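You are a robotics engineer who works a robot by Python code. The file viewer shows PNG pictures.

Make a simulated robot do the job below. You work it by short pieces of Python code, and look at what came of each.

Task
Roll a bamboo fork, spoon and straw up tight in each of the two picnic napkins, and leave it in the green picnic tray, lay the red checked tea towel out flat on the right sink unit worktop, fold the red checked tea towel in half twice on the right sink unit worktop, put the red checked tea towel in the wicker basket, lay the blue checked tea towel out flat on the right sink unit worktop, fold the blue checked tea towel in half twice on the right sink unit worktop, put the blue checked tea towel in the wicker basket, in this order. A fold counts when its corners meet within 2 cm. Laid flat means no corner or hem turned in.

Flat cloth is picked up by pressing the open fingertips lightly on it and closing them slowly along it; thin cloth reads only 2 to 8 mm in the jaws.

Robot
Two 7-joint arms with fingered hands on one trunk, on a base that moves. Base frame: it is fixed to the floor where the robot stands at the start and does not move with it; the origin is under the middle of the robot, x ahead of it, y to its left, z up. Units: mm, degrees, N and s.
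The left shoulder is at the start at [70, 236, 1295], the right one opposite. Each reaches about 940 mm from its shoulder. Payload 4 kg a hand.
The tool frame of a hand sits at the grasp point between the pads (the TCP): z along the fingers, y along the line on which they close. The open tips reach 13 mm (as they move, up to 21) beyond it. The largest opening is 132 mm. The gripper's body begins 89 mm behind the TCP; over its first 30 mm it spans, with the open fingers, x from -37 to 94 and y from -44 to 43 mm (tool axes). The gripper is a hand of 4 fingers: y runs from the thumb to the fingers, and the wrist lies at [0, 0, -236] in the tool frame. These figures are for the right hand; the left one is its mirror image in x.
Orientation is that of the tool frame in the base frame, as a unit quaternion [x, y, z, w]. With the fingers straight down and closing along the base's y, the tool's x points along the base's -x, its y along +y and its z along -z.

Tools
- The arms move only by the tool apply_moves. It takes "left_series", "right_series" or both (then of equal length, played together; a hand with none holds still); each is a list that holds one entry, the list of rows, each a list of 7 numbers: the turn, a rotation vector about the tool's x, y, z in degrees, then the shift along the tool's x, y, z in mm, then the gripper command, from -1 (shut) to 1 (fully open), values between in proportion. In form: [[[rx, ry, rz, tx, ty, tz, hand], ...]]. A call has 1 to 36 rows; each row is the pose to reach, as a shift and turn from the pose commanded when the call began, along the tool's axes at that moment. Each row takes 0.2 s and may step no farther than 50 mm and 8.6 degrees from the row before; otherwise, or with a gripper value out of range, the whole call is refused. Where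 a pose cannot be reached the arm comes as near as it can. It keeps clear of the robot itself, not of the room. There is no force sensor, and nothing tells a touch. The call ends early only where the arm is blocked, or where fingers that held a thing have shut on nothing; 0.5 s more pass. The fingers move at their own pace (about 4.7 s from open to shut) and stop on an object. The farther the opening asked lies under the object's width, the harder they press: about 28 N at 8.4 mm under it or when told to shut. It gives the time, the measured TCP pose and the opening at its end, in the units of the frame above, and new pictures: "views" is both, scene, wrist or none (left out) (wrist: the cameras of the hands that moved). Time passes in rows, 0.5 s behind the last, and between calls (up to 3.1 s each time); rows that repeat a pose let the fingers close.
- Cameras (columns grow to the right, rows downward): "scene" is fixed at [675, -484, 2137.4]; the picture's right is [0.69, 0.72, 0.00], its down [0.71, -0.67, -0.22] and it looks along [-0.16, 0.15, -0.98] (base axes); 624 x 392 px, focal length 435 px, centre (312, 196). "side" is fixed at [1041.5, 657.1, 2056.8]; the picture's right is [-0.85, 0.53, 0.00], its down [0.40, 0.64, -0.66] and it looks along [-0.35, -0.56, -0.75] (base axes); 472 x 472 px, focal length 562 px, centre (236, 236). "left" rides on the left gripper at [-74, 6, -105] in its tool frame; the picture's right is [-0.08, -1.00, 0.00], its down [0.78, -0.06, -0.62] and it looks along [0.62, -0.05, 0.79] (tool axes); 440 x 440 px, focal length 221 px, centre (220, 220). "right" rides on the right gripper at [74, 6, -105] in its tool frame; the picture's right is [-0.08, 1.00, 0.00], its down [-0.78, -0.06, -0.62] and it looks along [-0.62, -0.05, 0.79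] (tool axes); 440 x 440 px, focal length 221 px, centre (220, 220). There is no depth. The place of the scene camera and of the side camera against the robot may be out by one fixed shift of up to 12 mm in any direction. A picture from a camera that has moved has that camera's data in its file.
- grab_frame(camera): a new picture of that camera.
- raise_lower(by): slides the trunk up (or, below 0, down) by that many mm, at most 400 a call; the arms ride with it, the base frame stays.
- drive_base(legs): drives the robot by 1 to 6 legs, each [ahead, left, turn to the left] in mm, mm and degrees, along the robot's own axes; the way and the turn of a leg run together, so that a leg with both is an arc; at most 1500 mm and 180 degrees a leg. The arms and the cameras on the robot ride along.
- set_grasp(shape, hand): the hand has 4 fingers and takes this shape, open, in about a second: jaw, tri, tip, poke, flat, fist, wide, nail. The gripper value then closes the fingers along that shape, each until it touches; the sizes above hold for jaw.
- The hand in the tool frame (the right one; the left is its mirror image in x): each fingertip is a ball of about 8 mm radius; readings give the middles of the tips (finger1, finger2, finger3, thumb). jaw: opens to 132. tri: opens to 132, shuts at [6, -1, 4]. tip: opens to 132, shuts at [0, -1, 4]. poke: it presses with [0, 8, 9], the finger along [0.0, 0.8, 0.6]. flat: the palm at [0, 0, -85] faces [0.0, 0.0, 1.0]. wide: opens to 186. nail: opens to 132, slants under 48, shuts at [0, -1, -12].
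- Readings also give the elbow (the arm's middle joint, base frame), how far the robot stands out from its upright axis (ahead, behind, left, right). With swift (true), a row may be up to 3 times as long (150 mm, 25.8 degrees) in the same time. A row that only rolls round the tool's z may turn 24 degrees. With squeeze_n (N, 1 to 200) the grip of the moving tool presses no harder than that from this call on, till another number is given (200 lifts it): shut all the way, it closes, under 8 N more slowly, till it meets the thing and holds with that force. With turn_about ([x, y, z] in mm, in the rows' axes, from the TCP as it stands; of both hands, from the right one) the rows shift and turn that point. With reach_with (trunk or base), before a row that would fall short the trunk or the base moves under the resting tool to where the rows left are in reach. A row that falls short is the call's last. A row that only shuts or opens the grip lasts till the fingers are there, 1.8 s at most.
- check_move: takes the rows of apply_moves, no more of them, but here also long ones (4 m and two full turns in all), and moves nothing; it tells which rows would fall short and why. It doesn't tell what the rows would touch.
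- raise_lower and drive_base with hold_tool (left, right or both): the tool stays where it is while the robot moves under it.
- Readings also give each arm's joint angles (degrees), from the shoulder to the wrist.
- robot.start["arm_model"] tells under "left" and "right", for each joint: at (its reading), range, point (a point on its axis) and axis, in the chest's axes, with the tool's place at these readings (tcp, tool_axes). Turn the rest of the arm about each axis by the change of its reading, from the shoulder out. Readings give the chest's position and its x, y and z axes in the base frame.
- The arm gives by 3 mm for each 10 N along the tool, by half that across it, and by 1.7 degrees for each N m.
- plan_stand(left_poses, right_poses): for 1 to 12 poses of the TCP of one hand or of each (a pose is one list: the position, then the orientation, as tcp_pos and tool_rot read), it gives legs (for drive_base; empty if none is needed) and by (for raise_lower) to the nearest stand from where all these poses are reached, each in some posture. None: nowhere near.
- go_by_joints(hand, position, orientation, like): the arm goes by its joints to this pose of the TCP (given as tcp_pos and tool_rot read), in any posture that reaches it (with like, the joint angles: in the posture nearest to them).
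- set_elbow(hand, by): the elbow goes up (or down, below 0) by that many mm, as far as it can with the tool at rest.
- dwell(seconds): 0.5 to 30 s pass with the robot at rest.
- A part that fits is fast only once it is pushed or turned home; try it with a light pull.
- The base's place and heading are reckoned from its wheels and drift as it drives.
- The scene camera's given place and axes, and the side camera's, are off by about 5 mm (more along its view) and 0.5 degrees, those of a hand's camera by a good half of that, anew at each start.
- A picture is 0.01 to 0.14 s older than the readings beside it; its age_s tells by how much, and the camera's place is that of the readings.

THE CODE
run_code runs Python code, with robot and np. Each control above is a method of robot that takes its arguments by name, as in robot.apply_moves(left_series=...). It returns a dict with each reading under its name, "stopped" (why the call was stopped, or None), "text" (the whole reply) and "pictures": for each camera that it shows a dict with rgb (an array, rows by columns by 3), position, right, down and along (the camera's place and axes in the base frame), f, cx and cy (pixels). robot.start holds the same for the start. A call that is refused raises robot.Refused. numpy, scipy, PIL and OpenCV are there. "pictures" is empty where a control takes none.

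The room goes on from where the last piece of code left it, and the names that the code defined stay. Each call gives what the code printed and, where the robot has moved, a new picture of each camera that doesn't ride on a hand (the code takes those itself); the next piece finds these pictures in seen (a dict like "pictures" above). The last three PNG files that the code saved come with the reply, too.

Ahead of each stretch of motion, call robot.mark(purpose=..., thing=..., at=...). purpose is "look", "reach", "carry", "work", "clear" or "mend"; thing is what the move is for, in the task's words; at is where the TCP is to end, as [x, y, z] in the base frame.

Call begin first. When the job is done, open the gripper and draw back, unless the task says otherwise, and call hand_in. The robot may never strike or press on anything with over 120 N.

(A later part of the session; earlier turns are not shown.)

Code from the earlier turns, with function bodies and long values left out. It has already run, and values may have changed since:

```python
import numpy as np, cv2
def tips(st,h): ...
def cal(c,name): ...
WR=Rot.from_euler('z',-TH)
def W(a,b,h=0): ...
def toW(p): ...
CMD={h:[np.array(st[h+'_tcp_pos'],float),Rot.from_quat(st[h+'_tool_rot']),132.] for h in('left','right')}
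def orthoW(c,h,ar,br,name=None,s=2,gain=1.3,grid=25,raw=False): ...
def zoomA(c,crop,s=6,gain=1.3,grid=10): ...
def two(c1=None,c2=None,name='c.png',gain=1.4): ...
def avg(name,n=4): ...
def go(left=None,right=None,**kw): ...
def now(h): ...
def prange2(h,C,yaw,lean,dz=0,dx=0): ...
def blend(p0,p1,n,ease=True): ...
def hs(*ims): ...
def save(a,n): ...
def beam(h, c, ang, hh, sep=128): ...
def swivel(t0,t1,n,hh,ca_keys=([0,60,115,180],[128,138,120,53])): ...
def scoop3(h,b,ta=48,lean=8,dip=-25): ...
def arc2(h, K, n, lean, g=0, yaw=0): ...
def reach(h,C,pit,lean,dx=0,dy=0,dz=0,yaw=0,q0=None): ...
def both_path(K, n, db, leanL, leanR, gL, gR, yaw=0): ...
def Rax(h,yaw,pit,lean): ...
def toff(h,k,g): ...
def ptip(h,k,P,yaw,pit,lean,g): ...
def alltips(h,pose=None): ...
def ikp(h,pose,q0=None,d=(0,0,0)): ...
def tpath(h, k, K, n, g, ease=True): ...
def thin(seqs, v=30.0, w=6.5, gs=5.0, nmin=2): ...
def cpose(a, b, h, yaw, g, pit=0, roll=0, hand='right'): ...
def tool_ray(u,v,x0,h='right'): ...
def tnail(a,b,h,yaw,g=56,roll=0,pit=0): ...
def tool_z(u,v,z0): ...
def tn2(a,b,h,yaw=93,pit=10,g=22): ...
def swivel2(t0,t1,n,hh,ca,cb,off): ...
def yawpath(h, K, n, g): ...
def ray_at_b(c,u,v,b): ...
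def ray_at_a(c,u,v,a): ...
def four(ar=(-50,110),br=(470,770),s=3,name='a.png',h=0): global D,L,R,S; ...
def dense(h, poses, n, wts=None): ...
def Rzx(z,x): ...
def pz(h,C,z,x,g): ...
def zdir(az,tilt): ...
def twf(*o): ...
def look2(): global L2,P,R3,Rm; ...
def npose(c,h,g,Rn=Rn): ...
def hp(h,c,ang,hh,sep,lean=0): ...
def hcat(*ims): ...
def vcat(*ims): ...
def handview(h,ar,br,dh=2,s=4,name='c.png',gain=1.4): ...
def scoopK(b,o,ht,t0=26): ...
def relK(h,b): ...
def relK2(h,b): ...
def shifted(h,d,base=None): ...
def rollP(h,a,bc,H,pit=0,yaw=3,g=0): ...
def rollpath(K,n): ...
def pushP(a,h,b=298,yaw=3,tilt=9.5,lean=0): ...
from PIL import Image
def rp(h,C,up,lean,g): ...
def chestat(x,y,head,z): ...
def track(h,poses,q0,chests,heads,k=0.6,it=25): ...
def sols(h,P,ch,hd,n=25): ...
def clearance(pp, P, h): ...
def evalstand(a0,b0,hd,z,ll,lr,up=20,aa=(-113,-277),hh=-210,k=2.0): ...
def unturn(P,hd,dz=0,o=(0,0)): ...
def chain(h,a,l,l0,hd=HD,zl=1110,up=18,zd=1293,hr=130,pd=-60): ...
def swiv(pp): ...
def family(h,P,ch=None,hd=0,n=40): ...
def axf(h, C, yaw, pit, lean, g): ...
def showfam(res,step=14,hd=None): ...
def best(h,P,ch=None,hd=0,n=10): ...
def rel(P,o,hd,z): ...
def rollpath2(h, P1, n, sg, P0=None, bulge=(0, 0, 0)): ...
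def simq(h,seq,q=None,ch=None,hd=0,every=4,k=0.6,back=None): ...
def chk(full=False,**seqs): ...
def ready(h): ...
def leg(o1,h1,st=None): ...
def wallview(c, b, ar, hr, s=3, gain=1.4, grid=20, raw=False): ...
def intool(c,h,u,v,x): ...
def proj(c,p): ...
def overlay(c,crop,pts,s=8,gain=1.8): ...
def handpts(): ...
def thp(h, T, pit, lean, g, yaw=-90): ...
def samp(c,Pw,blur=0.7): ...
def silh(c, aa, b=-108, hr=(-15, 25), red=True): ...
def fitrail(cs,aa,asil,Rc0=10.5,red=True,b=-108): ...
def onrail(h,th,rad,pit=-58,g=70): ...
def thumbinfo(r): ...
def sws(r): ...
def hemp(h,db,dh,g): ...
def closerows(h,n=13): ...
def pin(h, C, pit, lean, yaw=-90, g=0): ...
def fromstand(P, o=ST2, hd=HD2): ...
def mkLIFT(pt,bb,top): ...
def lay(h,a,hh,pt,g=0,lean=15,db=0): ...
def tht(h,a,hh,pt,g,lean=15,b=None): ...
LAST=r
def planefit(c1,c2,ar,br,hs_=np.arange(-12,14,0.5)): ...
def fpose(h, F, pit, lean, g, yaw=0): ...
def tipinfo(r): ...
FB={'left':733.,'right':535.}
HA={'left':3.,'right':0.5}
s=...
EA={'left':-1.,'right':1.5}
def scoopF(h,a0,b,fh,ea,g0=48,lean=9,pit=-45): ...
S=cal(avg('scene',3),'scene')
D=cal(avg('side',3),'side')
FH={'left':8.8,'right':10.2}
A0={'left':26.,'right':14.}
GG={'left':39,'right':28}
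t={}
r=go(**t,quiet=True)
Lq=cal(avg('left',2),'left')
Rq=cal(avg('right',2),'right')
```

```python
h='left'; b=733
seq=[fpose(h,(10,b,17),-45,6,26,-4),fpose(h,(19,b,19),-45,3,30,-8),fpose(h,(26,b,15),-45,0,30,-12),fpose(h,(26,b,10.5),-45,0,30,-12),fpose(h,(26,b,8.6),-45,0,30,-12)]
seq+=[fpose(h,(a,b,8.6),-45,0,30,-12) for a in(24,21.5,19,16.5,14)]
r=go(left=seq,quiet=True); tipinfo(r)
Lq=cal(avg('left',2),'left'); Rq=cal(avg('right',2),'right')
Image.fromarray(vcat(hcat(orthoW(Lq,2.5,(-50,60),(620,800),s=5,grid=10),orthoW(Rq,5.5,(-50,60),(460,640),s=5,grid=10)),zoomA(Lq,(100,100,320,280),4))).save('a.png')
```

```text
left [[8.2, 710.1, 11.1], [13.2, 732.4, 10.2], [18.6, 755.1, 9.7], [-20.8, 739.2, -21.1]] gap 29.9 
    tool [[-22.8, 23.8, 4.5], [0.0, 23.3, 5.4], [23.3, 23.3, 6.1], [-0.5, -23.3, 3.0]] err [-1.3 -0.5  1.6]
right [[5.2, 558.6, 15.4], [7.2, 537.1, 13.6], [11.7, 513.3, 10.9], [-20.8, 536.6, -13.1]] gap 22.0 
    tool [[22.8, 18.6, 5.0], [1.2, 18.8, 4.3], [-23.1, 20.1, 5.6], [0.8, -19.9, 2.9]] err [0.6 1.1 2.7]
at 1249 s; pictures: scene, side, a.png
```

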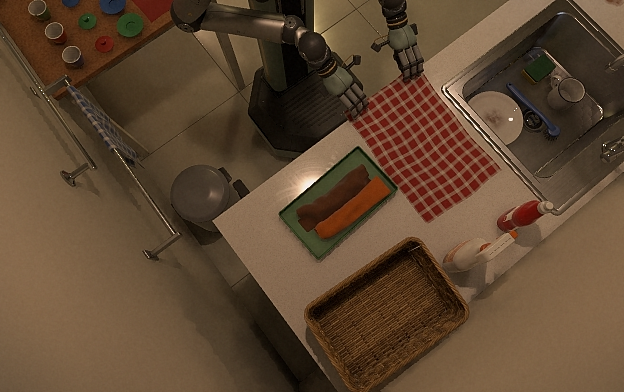

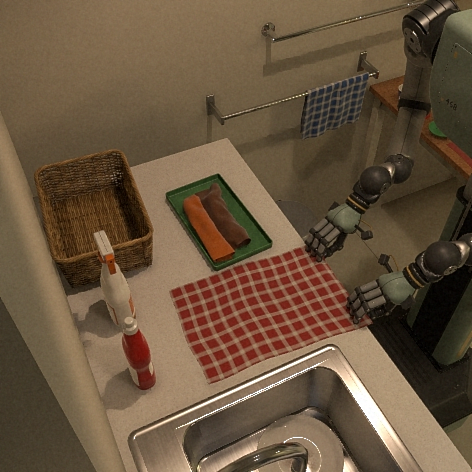

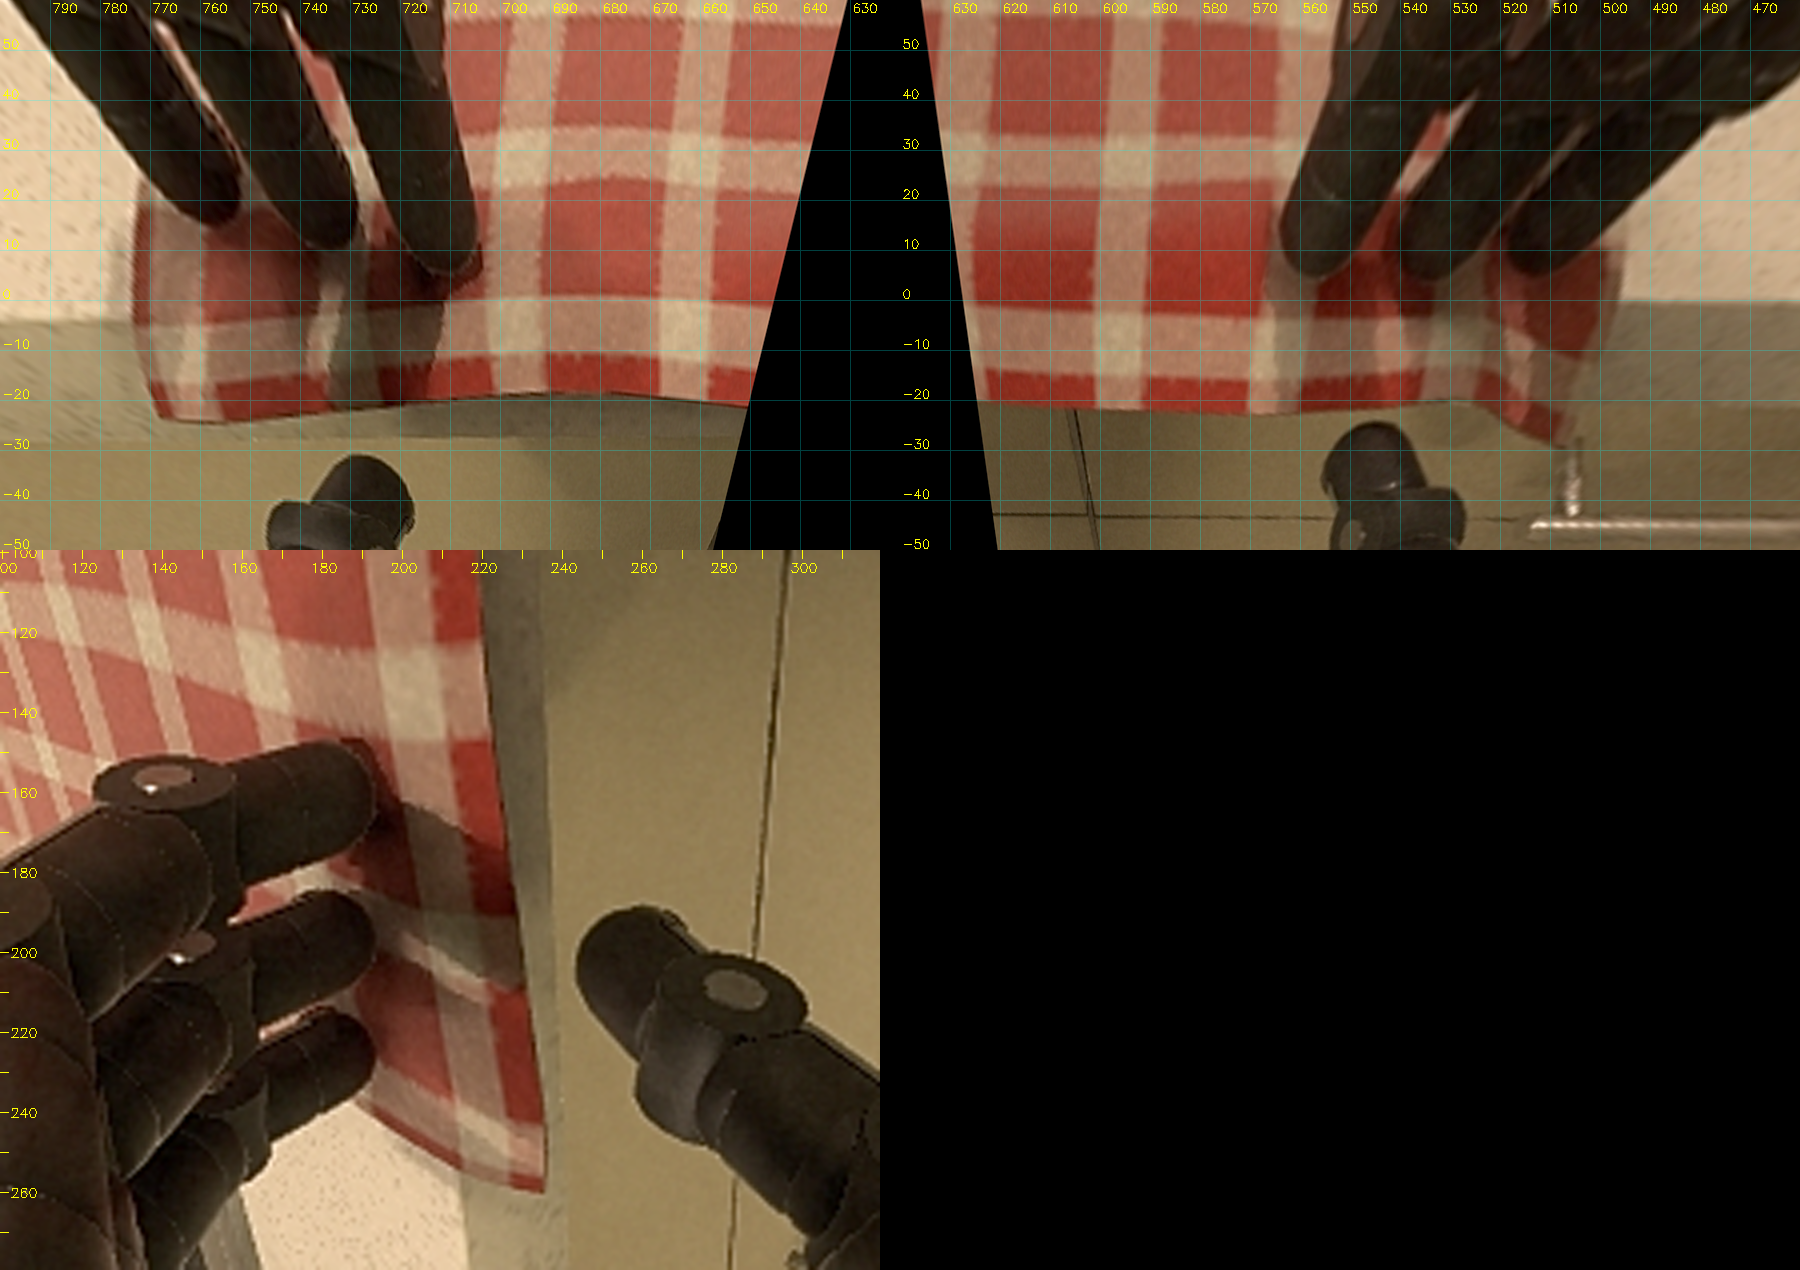

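```python
robot.mark(purpose='reach',thing='red checked tea towel',at=[float(x) for x in W(-2,634,8).round()])
tl=[fpose('left',(a,733,hh),-45,l,g,y) for a,hh,l,g,y in((12.5,11.5,1,24.5,-11),(10,12.5,2,19,-9),(7,12.5,4,13.5,-7),(5,12.5,6,8,-5),(3,13.5,8,2.5,-2),(2,15,9,0,0),(2,16,9,0,0),(2,16,9,0,0))]
tr=[fpose('right',(a,535,hh),-45,9,g) for a,hh,g in((7.5,11.5,22),(7.5,12.5,18),(7,13,13),(6,13,8),(5,14,2.5),(4.5,15.5,0),(4.5,17,0),(4.5,17,0))]
r=go(left=tl,right=tr,quiet=True,squeeze_n=10); tipinfo(r)
S=cal(avg('scene',4),'scene'); D=cal(avg('side',4),'side')
Image.fromarray(hcat(orthoW(S,0,(-60,440),(440,820),s=2,gain=1.7,grid=20),orthoW(D,0,(-60,440),(440,820),s=2,gain=1.5,grid=20))).save('a.png')
Lq=cal(avg('left',2),'left'); Rq=cal(avg('right',2),'right')
Image.fromarray(hcat(zoomA(Rq,(110,110,290,290),5,1.5),zoomA(Lq,(150,110,330,290),5,1.5))).save('c.png')
```

```text
left [[-5.4, 709.4, 16.5], [3.0, 731.9, 15.4], [0.5, 754.4, 9.1], [-11.4, 731.9, 5.7]] gap 0.0 
    tool [[-23.0, 2.8, 4.2], [0.2, 8.0, 7.3], [22.9, 1.7, 6.4], [-0.3, -9.1, 4.0]] err [-0.6 -1.   1.1]
right [[-2.2, 558.7, 13.5], [6.8, 536.0, 16.4], [5.6, 513.2, 11.6], [-7.4, 535.3, 5.0]] gap 0.0 
    tool [[22.8, 0.7, 6.4], [-0.3, 9.3, 7.1], [-23.2, 5.1, 6.0], [-0.8, -8.8, 5.0]] err [-0.1  1.  -0. ]
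at 1251 s; pictures: scene, side, a.png, c.png
```

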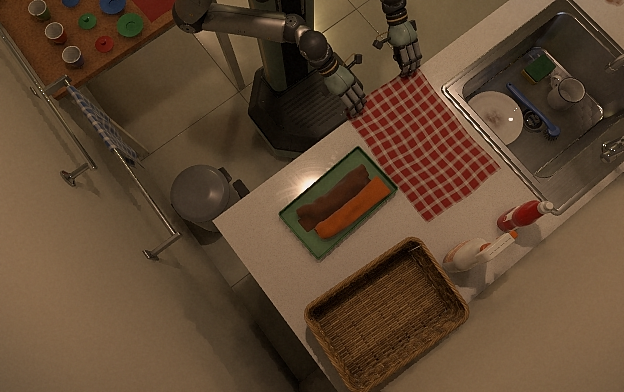

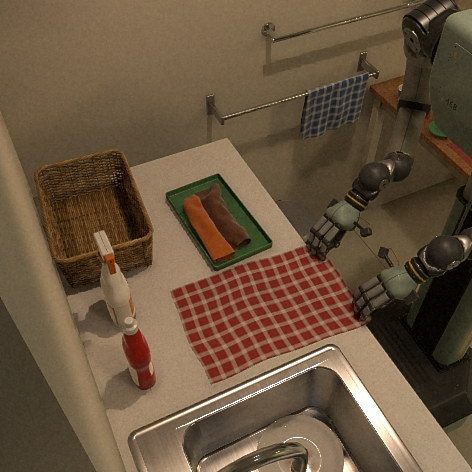

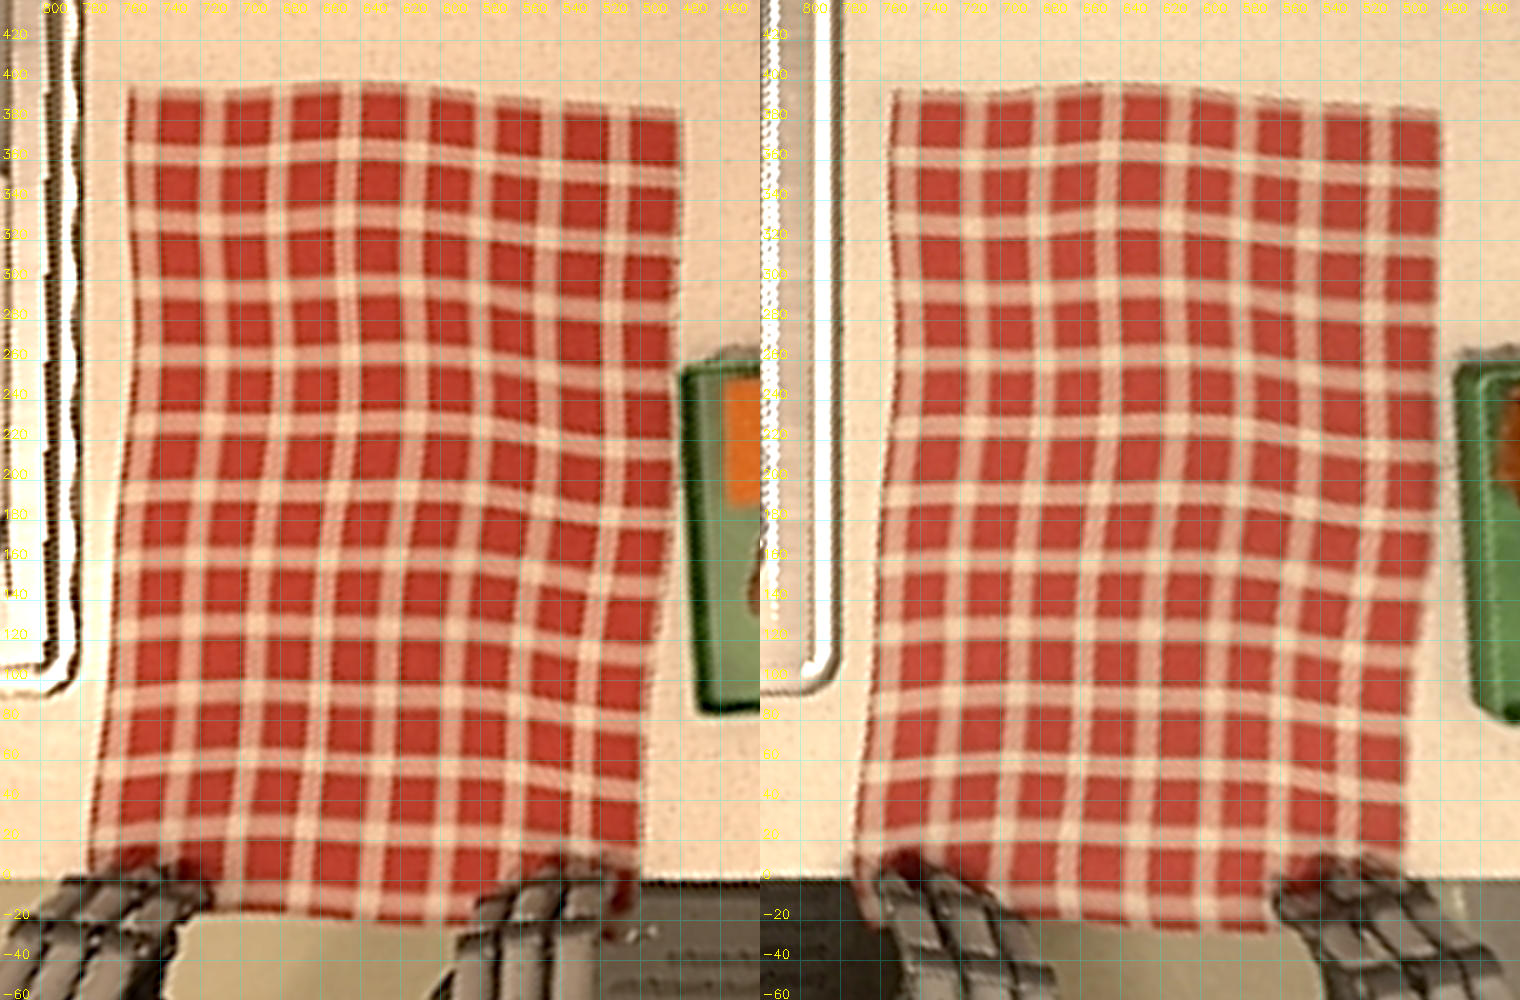

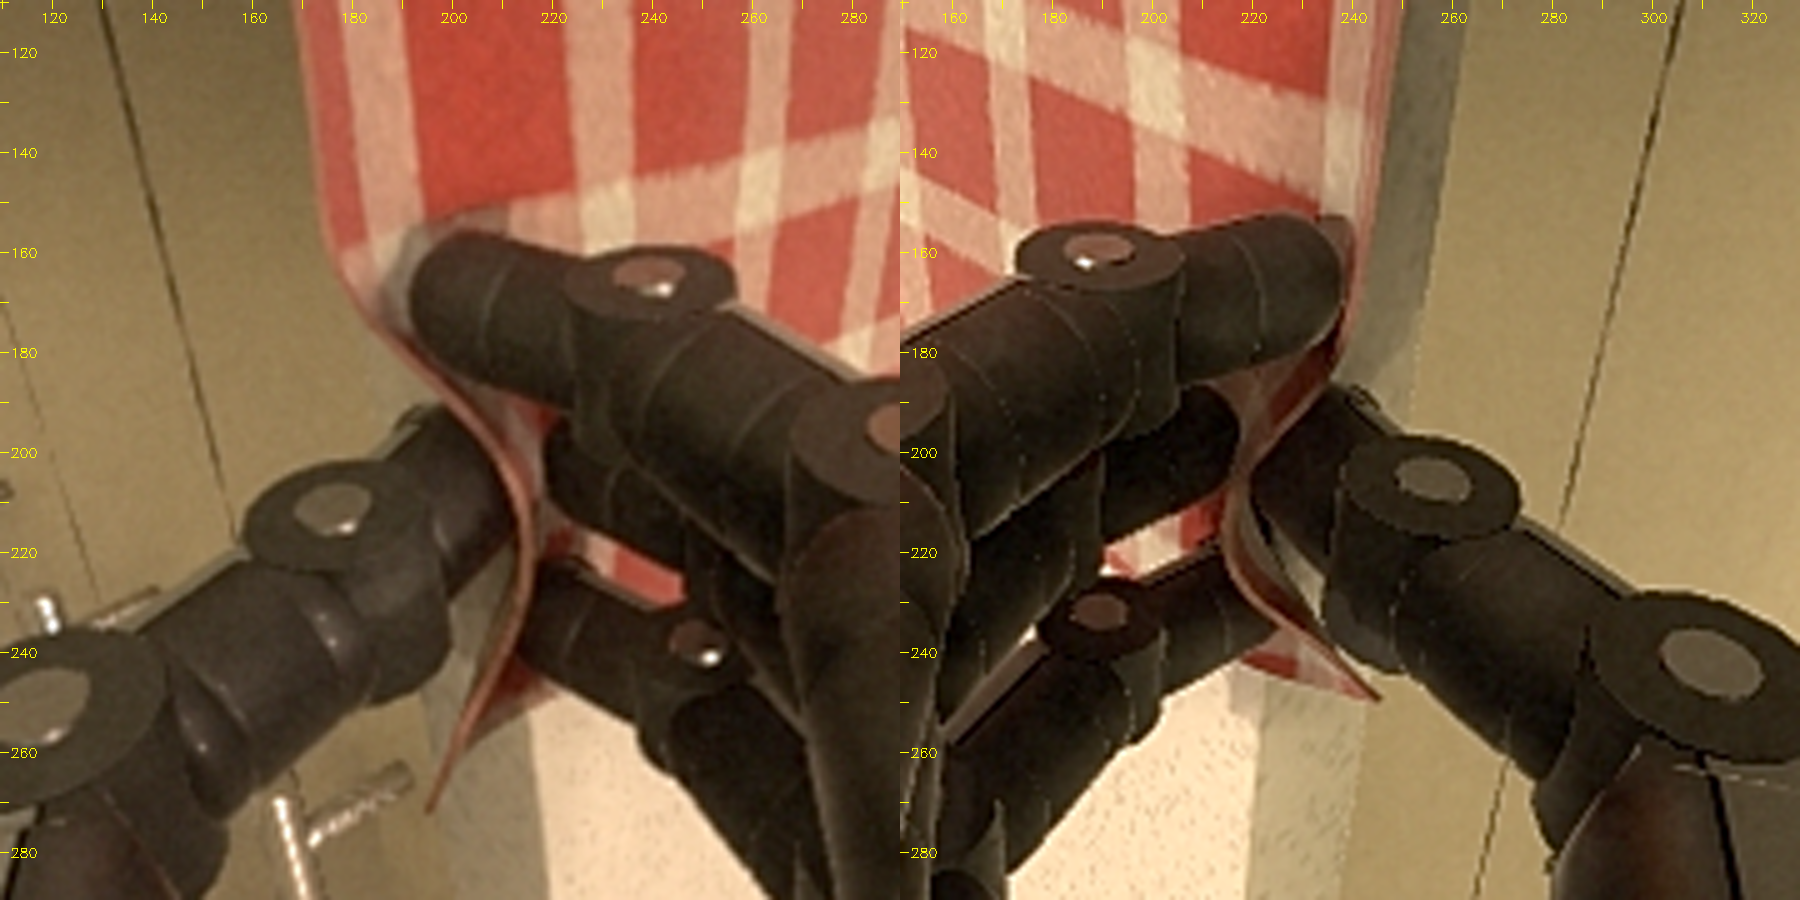

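```python
robot.mark(purpose='work',thing='red checked tea towel',at=[float(x) for x in W(358,615,22).round()])
def foldF(h,b0,b1,aend,hend=27,pm=-52):
    K=[(6,32,-46,0.0),(70,108,pm,0.2),(178,152,pm,0.55),(aend-88,118,-44,0.85),(aend-26,58,-36,1),(aend,hend,-32,1)]
    return [axf(h,(a,b0+(b1-b0)*f,hh+2),0,pt,9.5,0) for a,hh,pt,f in K]
s={'left':dense('left',foldF('left',733,714,362),200),'right':dense('right',foldF('right',535,516,346),200)}
t=thin(s,v=22,w=4); print(len(t['left']),chk(**t))
for h in t: simq(h,t[h],ch=LAST['chest position'],hd=LAST['robot x, y, heading'][2],every=4)
```

```text
22 OK
   left 3 0.0 m 10 [-22.  16. -34. 134.  35. -55.  -4.] sw 0 elb [-433.  944.  166.]
   left 7 0.0 m 13 [ -8.  14. -33. 131.  33. -64.  -2.] sw 12 elb [-351.  935.  150.]
   left 11 0.0 m 24 [  3.   5. -22. 120.  13. -70.   7.] sw 8 elb [-288.  885.  146.]
   left 15 0.0 m 21 [ 15.  -2. -13. 101.  -3. -71.  14.] sw 2 elb [-215.  845.  164.]
   left 19 0.0 m 21 [ 27.  -2. -11.  77. -13. -66.  23.] sw 4 elb [-148.  844.  197.]
   right 3 0.0 m 11 [-16.  21. -42. 133.  41. -56.  -2.] sw 9 elb [-411.  290.  166.]
   right 7 0.0 m 13 [ -5.  19. -37. 131.  31. -65.   5.] sw 19 elb [-347.  297.  157.]
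   right 11 0.0 m 22 [  2.   7. -21. 122.   4. -70.  14.] sw 9 elb [-300.  364.  147.]
   right 15 0.0 m 22 [ 14.  -1. -10. 103. -12. -72.  19.] sw 1 elb [-228.  406.  162.]
   right 19 0.0 m 22 [ 26.  -1.  -9.  80. -21. -67.  27.] sw 4 elb [-162.  400.  193.]
at 1251 s; pictures: scene, side
```

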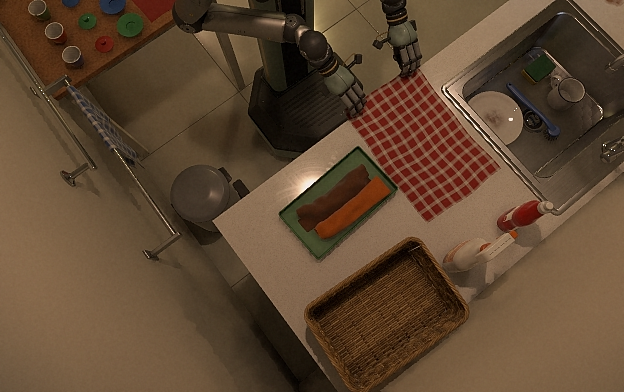

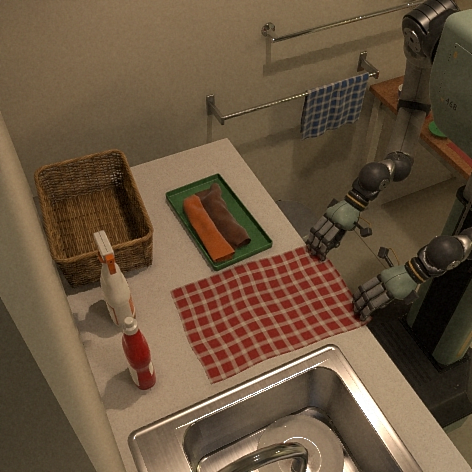

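```python
r=go(**t,quiet=True); tipinfo(r); sws(r)
S=cal(avg('scene',4),'scene'); D=cal(avg('side',4),'side')
Image.fromarray(hcat(orthoW(S,3,(140,440),(440,820),s=2.5,gain=1.7,grid=20),orthoW(D,3,(140,440),(440,820),s=2.5,gain=1.5,grid=20))).save('a.png')
Lq=cal(avg('left',2),'left'); Rq=cal(avg('right',2),'right'); two(Rq,Lq)
Image.fromarray(hcat(orthoW(Lq,5,(220,440),(600,790),s=4.5,grid=10),orthoW(Rq,8,(220,440),(450,640),s=4.5,grid=10))).save('b.png')
```

```text
left [[360.2, 690.3, 30.9], [372.9, 711.7, 29.9], [360.2, 735.8, 22.6], [357.2, 712.8, 23.4]] gap 0.0 
    tool [[-23.3, -1.1, 3.3], [-0.9, 9.2, 7.3], [22.8, -5.4, 2.8], [-0.3, -7.6, 4.3]] err [ 0.9 -0.9 -0.3]
right [[344.2, 539.2, 35.5], [358.5, 517.7, 35.9], [346.2, 494.5, 29.2], [342.8, 517.2, 28.2]] gap 0.0 
    tool [[23.0, -1.8, 3.6], [0.6, 10.5, 7.2], [-22.2, -3.4, 2.6], [0.4, -6.9, 5.4]] err [ 1.4  0.7 -0.5]
left sw -9 [ 32. -10.  -2.  64.   4. -64.  -1.] elbow [-124.  796.  219.] tcp [361.4 713.8  31. ]
right sw -8 [ 30.  -9.  -2.  69.  -2. -67.   3.] elbow [-141.  445.  209.] tcp [345.8 515.9  36.3]
at 1257 s; pictures: scene, side, a.png, c.png, b.png
```

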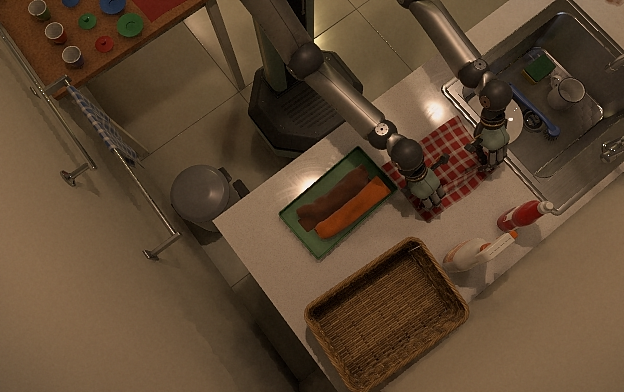

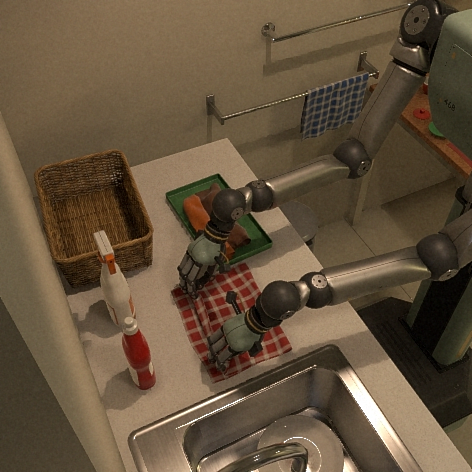

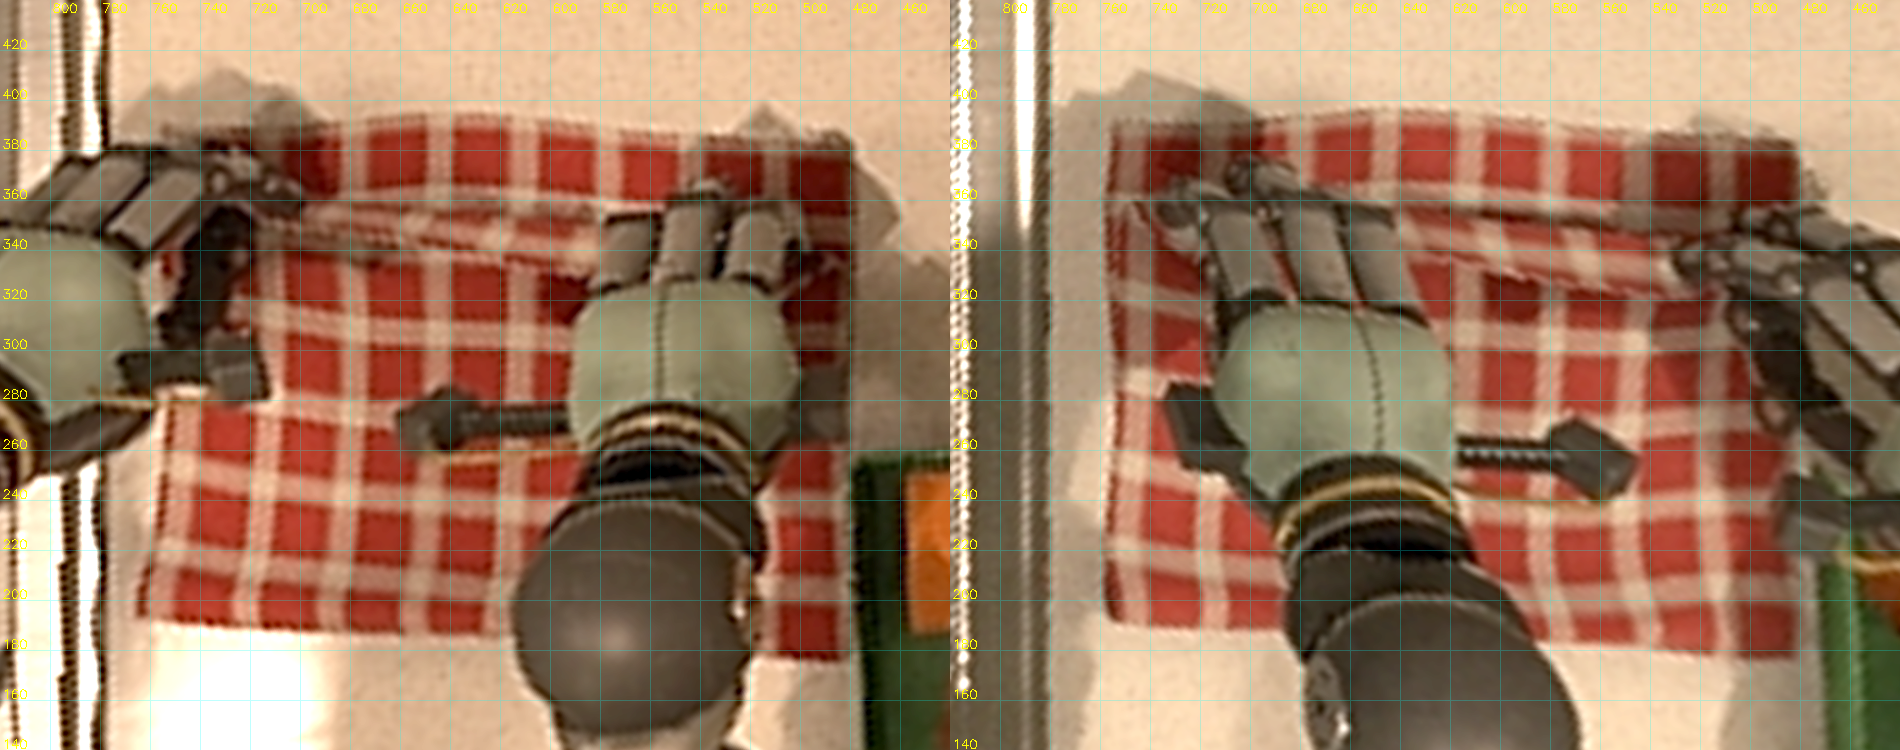

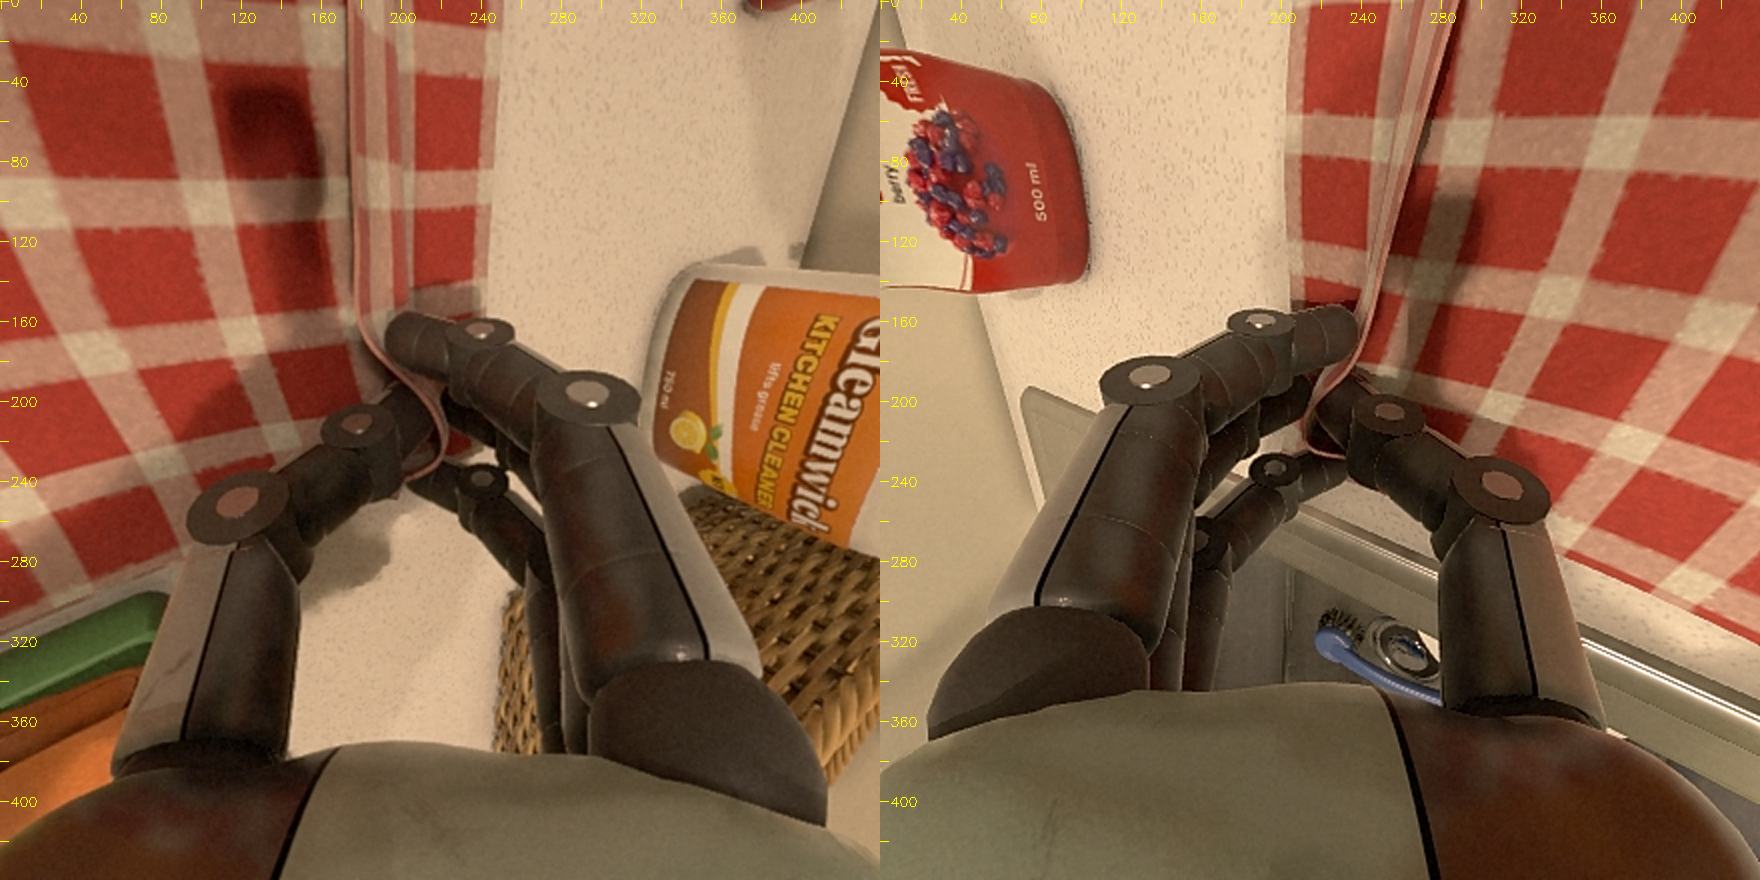

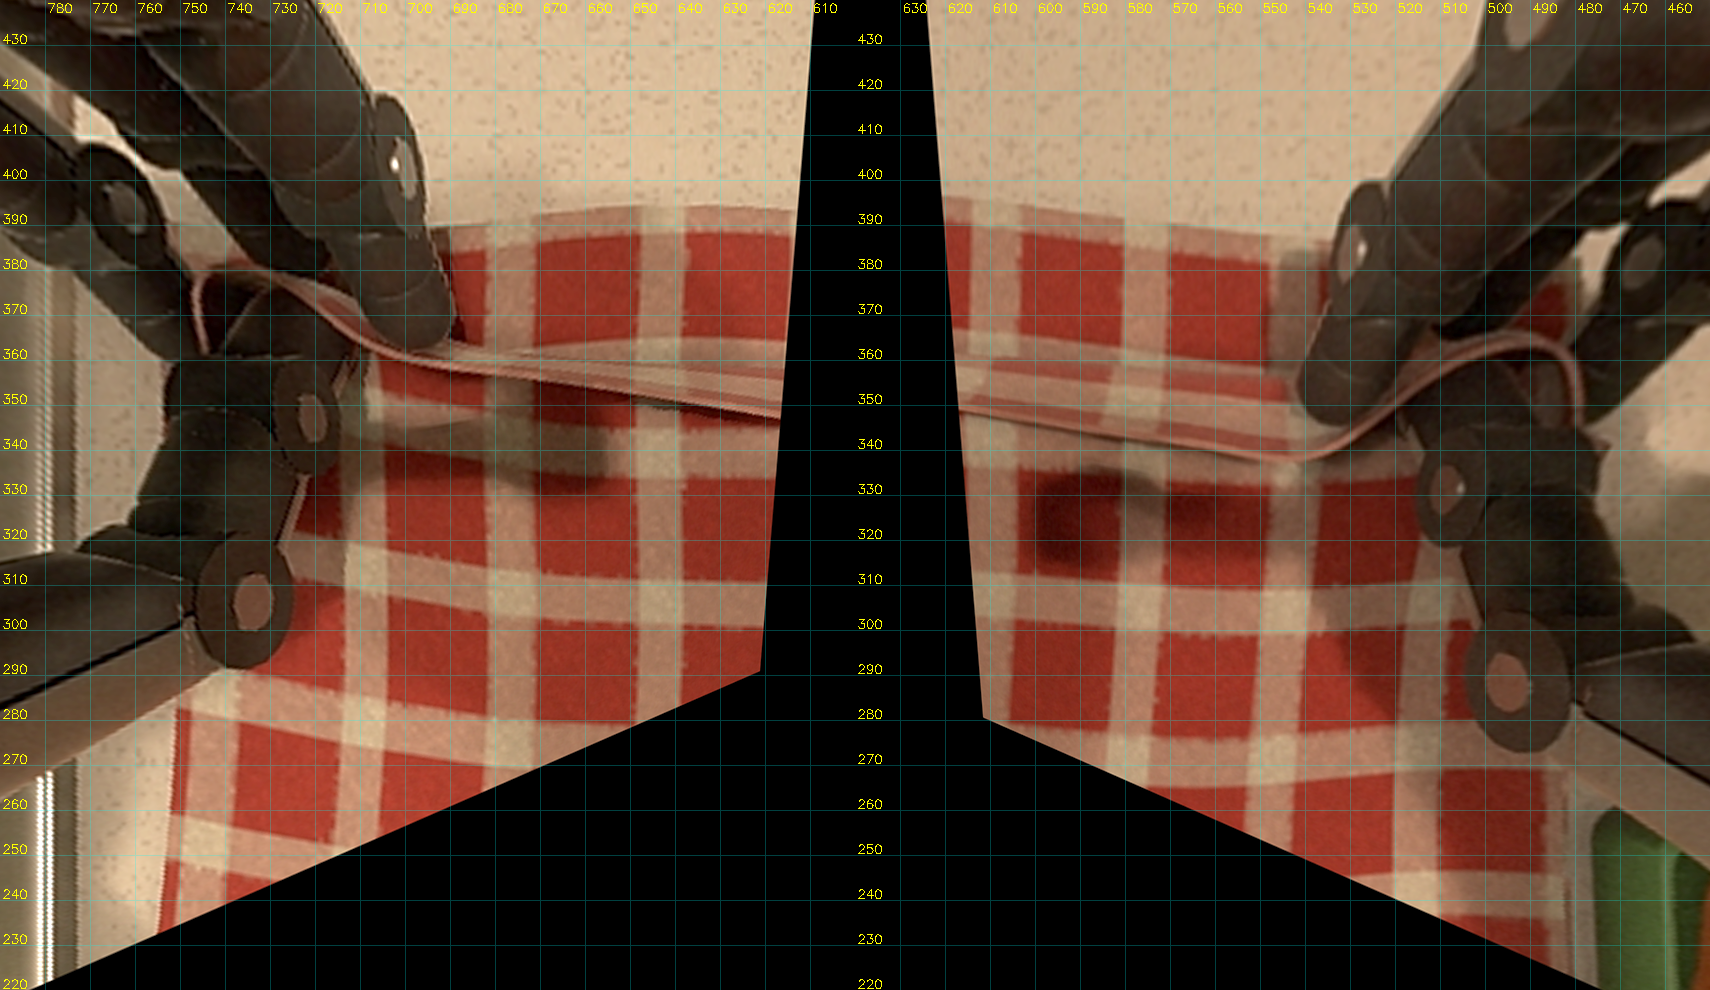

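```python
def thT(h):
    p,Rr,g=CMD[h]; return toW(p+Rr.apply([0,-g/2-10,4]))
def relF(h,T1,pit0,lean,gend=46,hup=16):
    T0=thT(h); T1=np.array(T1,float); rows=[thp(h,(T0+T1)/2,pit0,lean,0,0),thp(h,T1,pit0,lean,0,0)]
    n=int(np.ceil(gend/5.6))
    for i in range(1,n+1):
        f=i/n; rows.append(thp(h,T1+[-4*f**3,0,hup*max(0,(f-0.6)/0.4)**1.5],pit0-2*f,lean,gend*f,0))
    return rows
print(thT('left'),thT('right'))
r=go(left=relF('left',(353,714.5,16),-32,9.5),right=relF('right',(339,515,17.5),-32,9.5),quiet=True); tipinfo(r)
S=cal(avg('scene',4),'scene'); D=cal(avg('side',4),'side')
Image.fromarray(hcat(orthoW(S,3,(140,440),(440,820),s=2.5,gain=1.7,grid=20),orthoW(D,3,(140,440),(440,820),s=2.5,gain=1.5,grid=20))).save('a.png')
Lr=cal(avg('left',2),'left'); Rr_=cal(avg('right',2),'right'); two(Rr_,Lr)
Image.fromarray(hcat(orthoW(Lr,5,(280,440),(600,790),s=4.5,grid=10),orthoW(Rr_,8,(280,440),(450,640),s=4.5,grid=10))).save('b.png')
```

```text
[354.10624126 714.0825238   22.64893544] [338.10624126 515.9174762   28.14893544]
left [[399.0, 691.0, 70.6], [402.3, 713.7, 66.5], [404.7, 736.7, 64.1], [349.3, 714.6, 32.8]] gap 44.2 
    tool [[-23.4, 30.4, 5.0], [-0.1, 30.8, 6.4], [23.1, 31.4, 5.9], [0.3, -32.0, 4.6]] err [-0.9 -0.2  0.8]
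right [[387.6, 537.8, 70.9], [388.2, 515.8, 67.3], [390.7, 493.0, 64.0], [335.0, 515.4, 34.3]] gap 46.2 
    tool [[22.3, 31.1, 5.7], [0.1, 29.7, 5.3], [-23.1, 29.9, 5.6], [-0.1, -32.9, 2.8]] err [ 0.6  0.6 -0.2]
at 1260 s; pictures: scene, side, a.png, c.png, b.png
```

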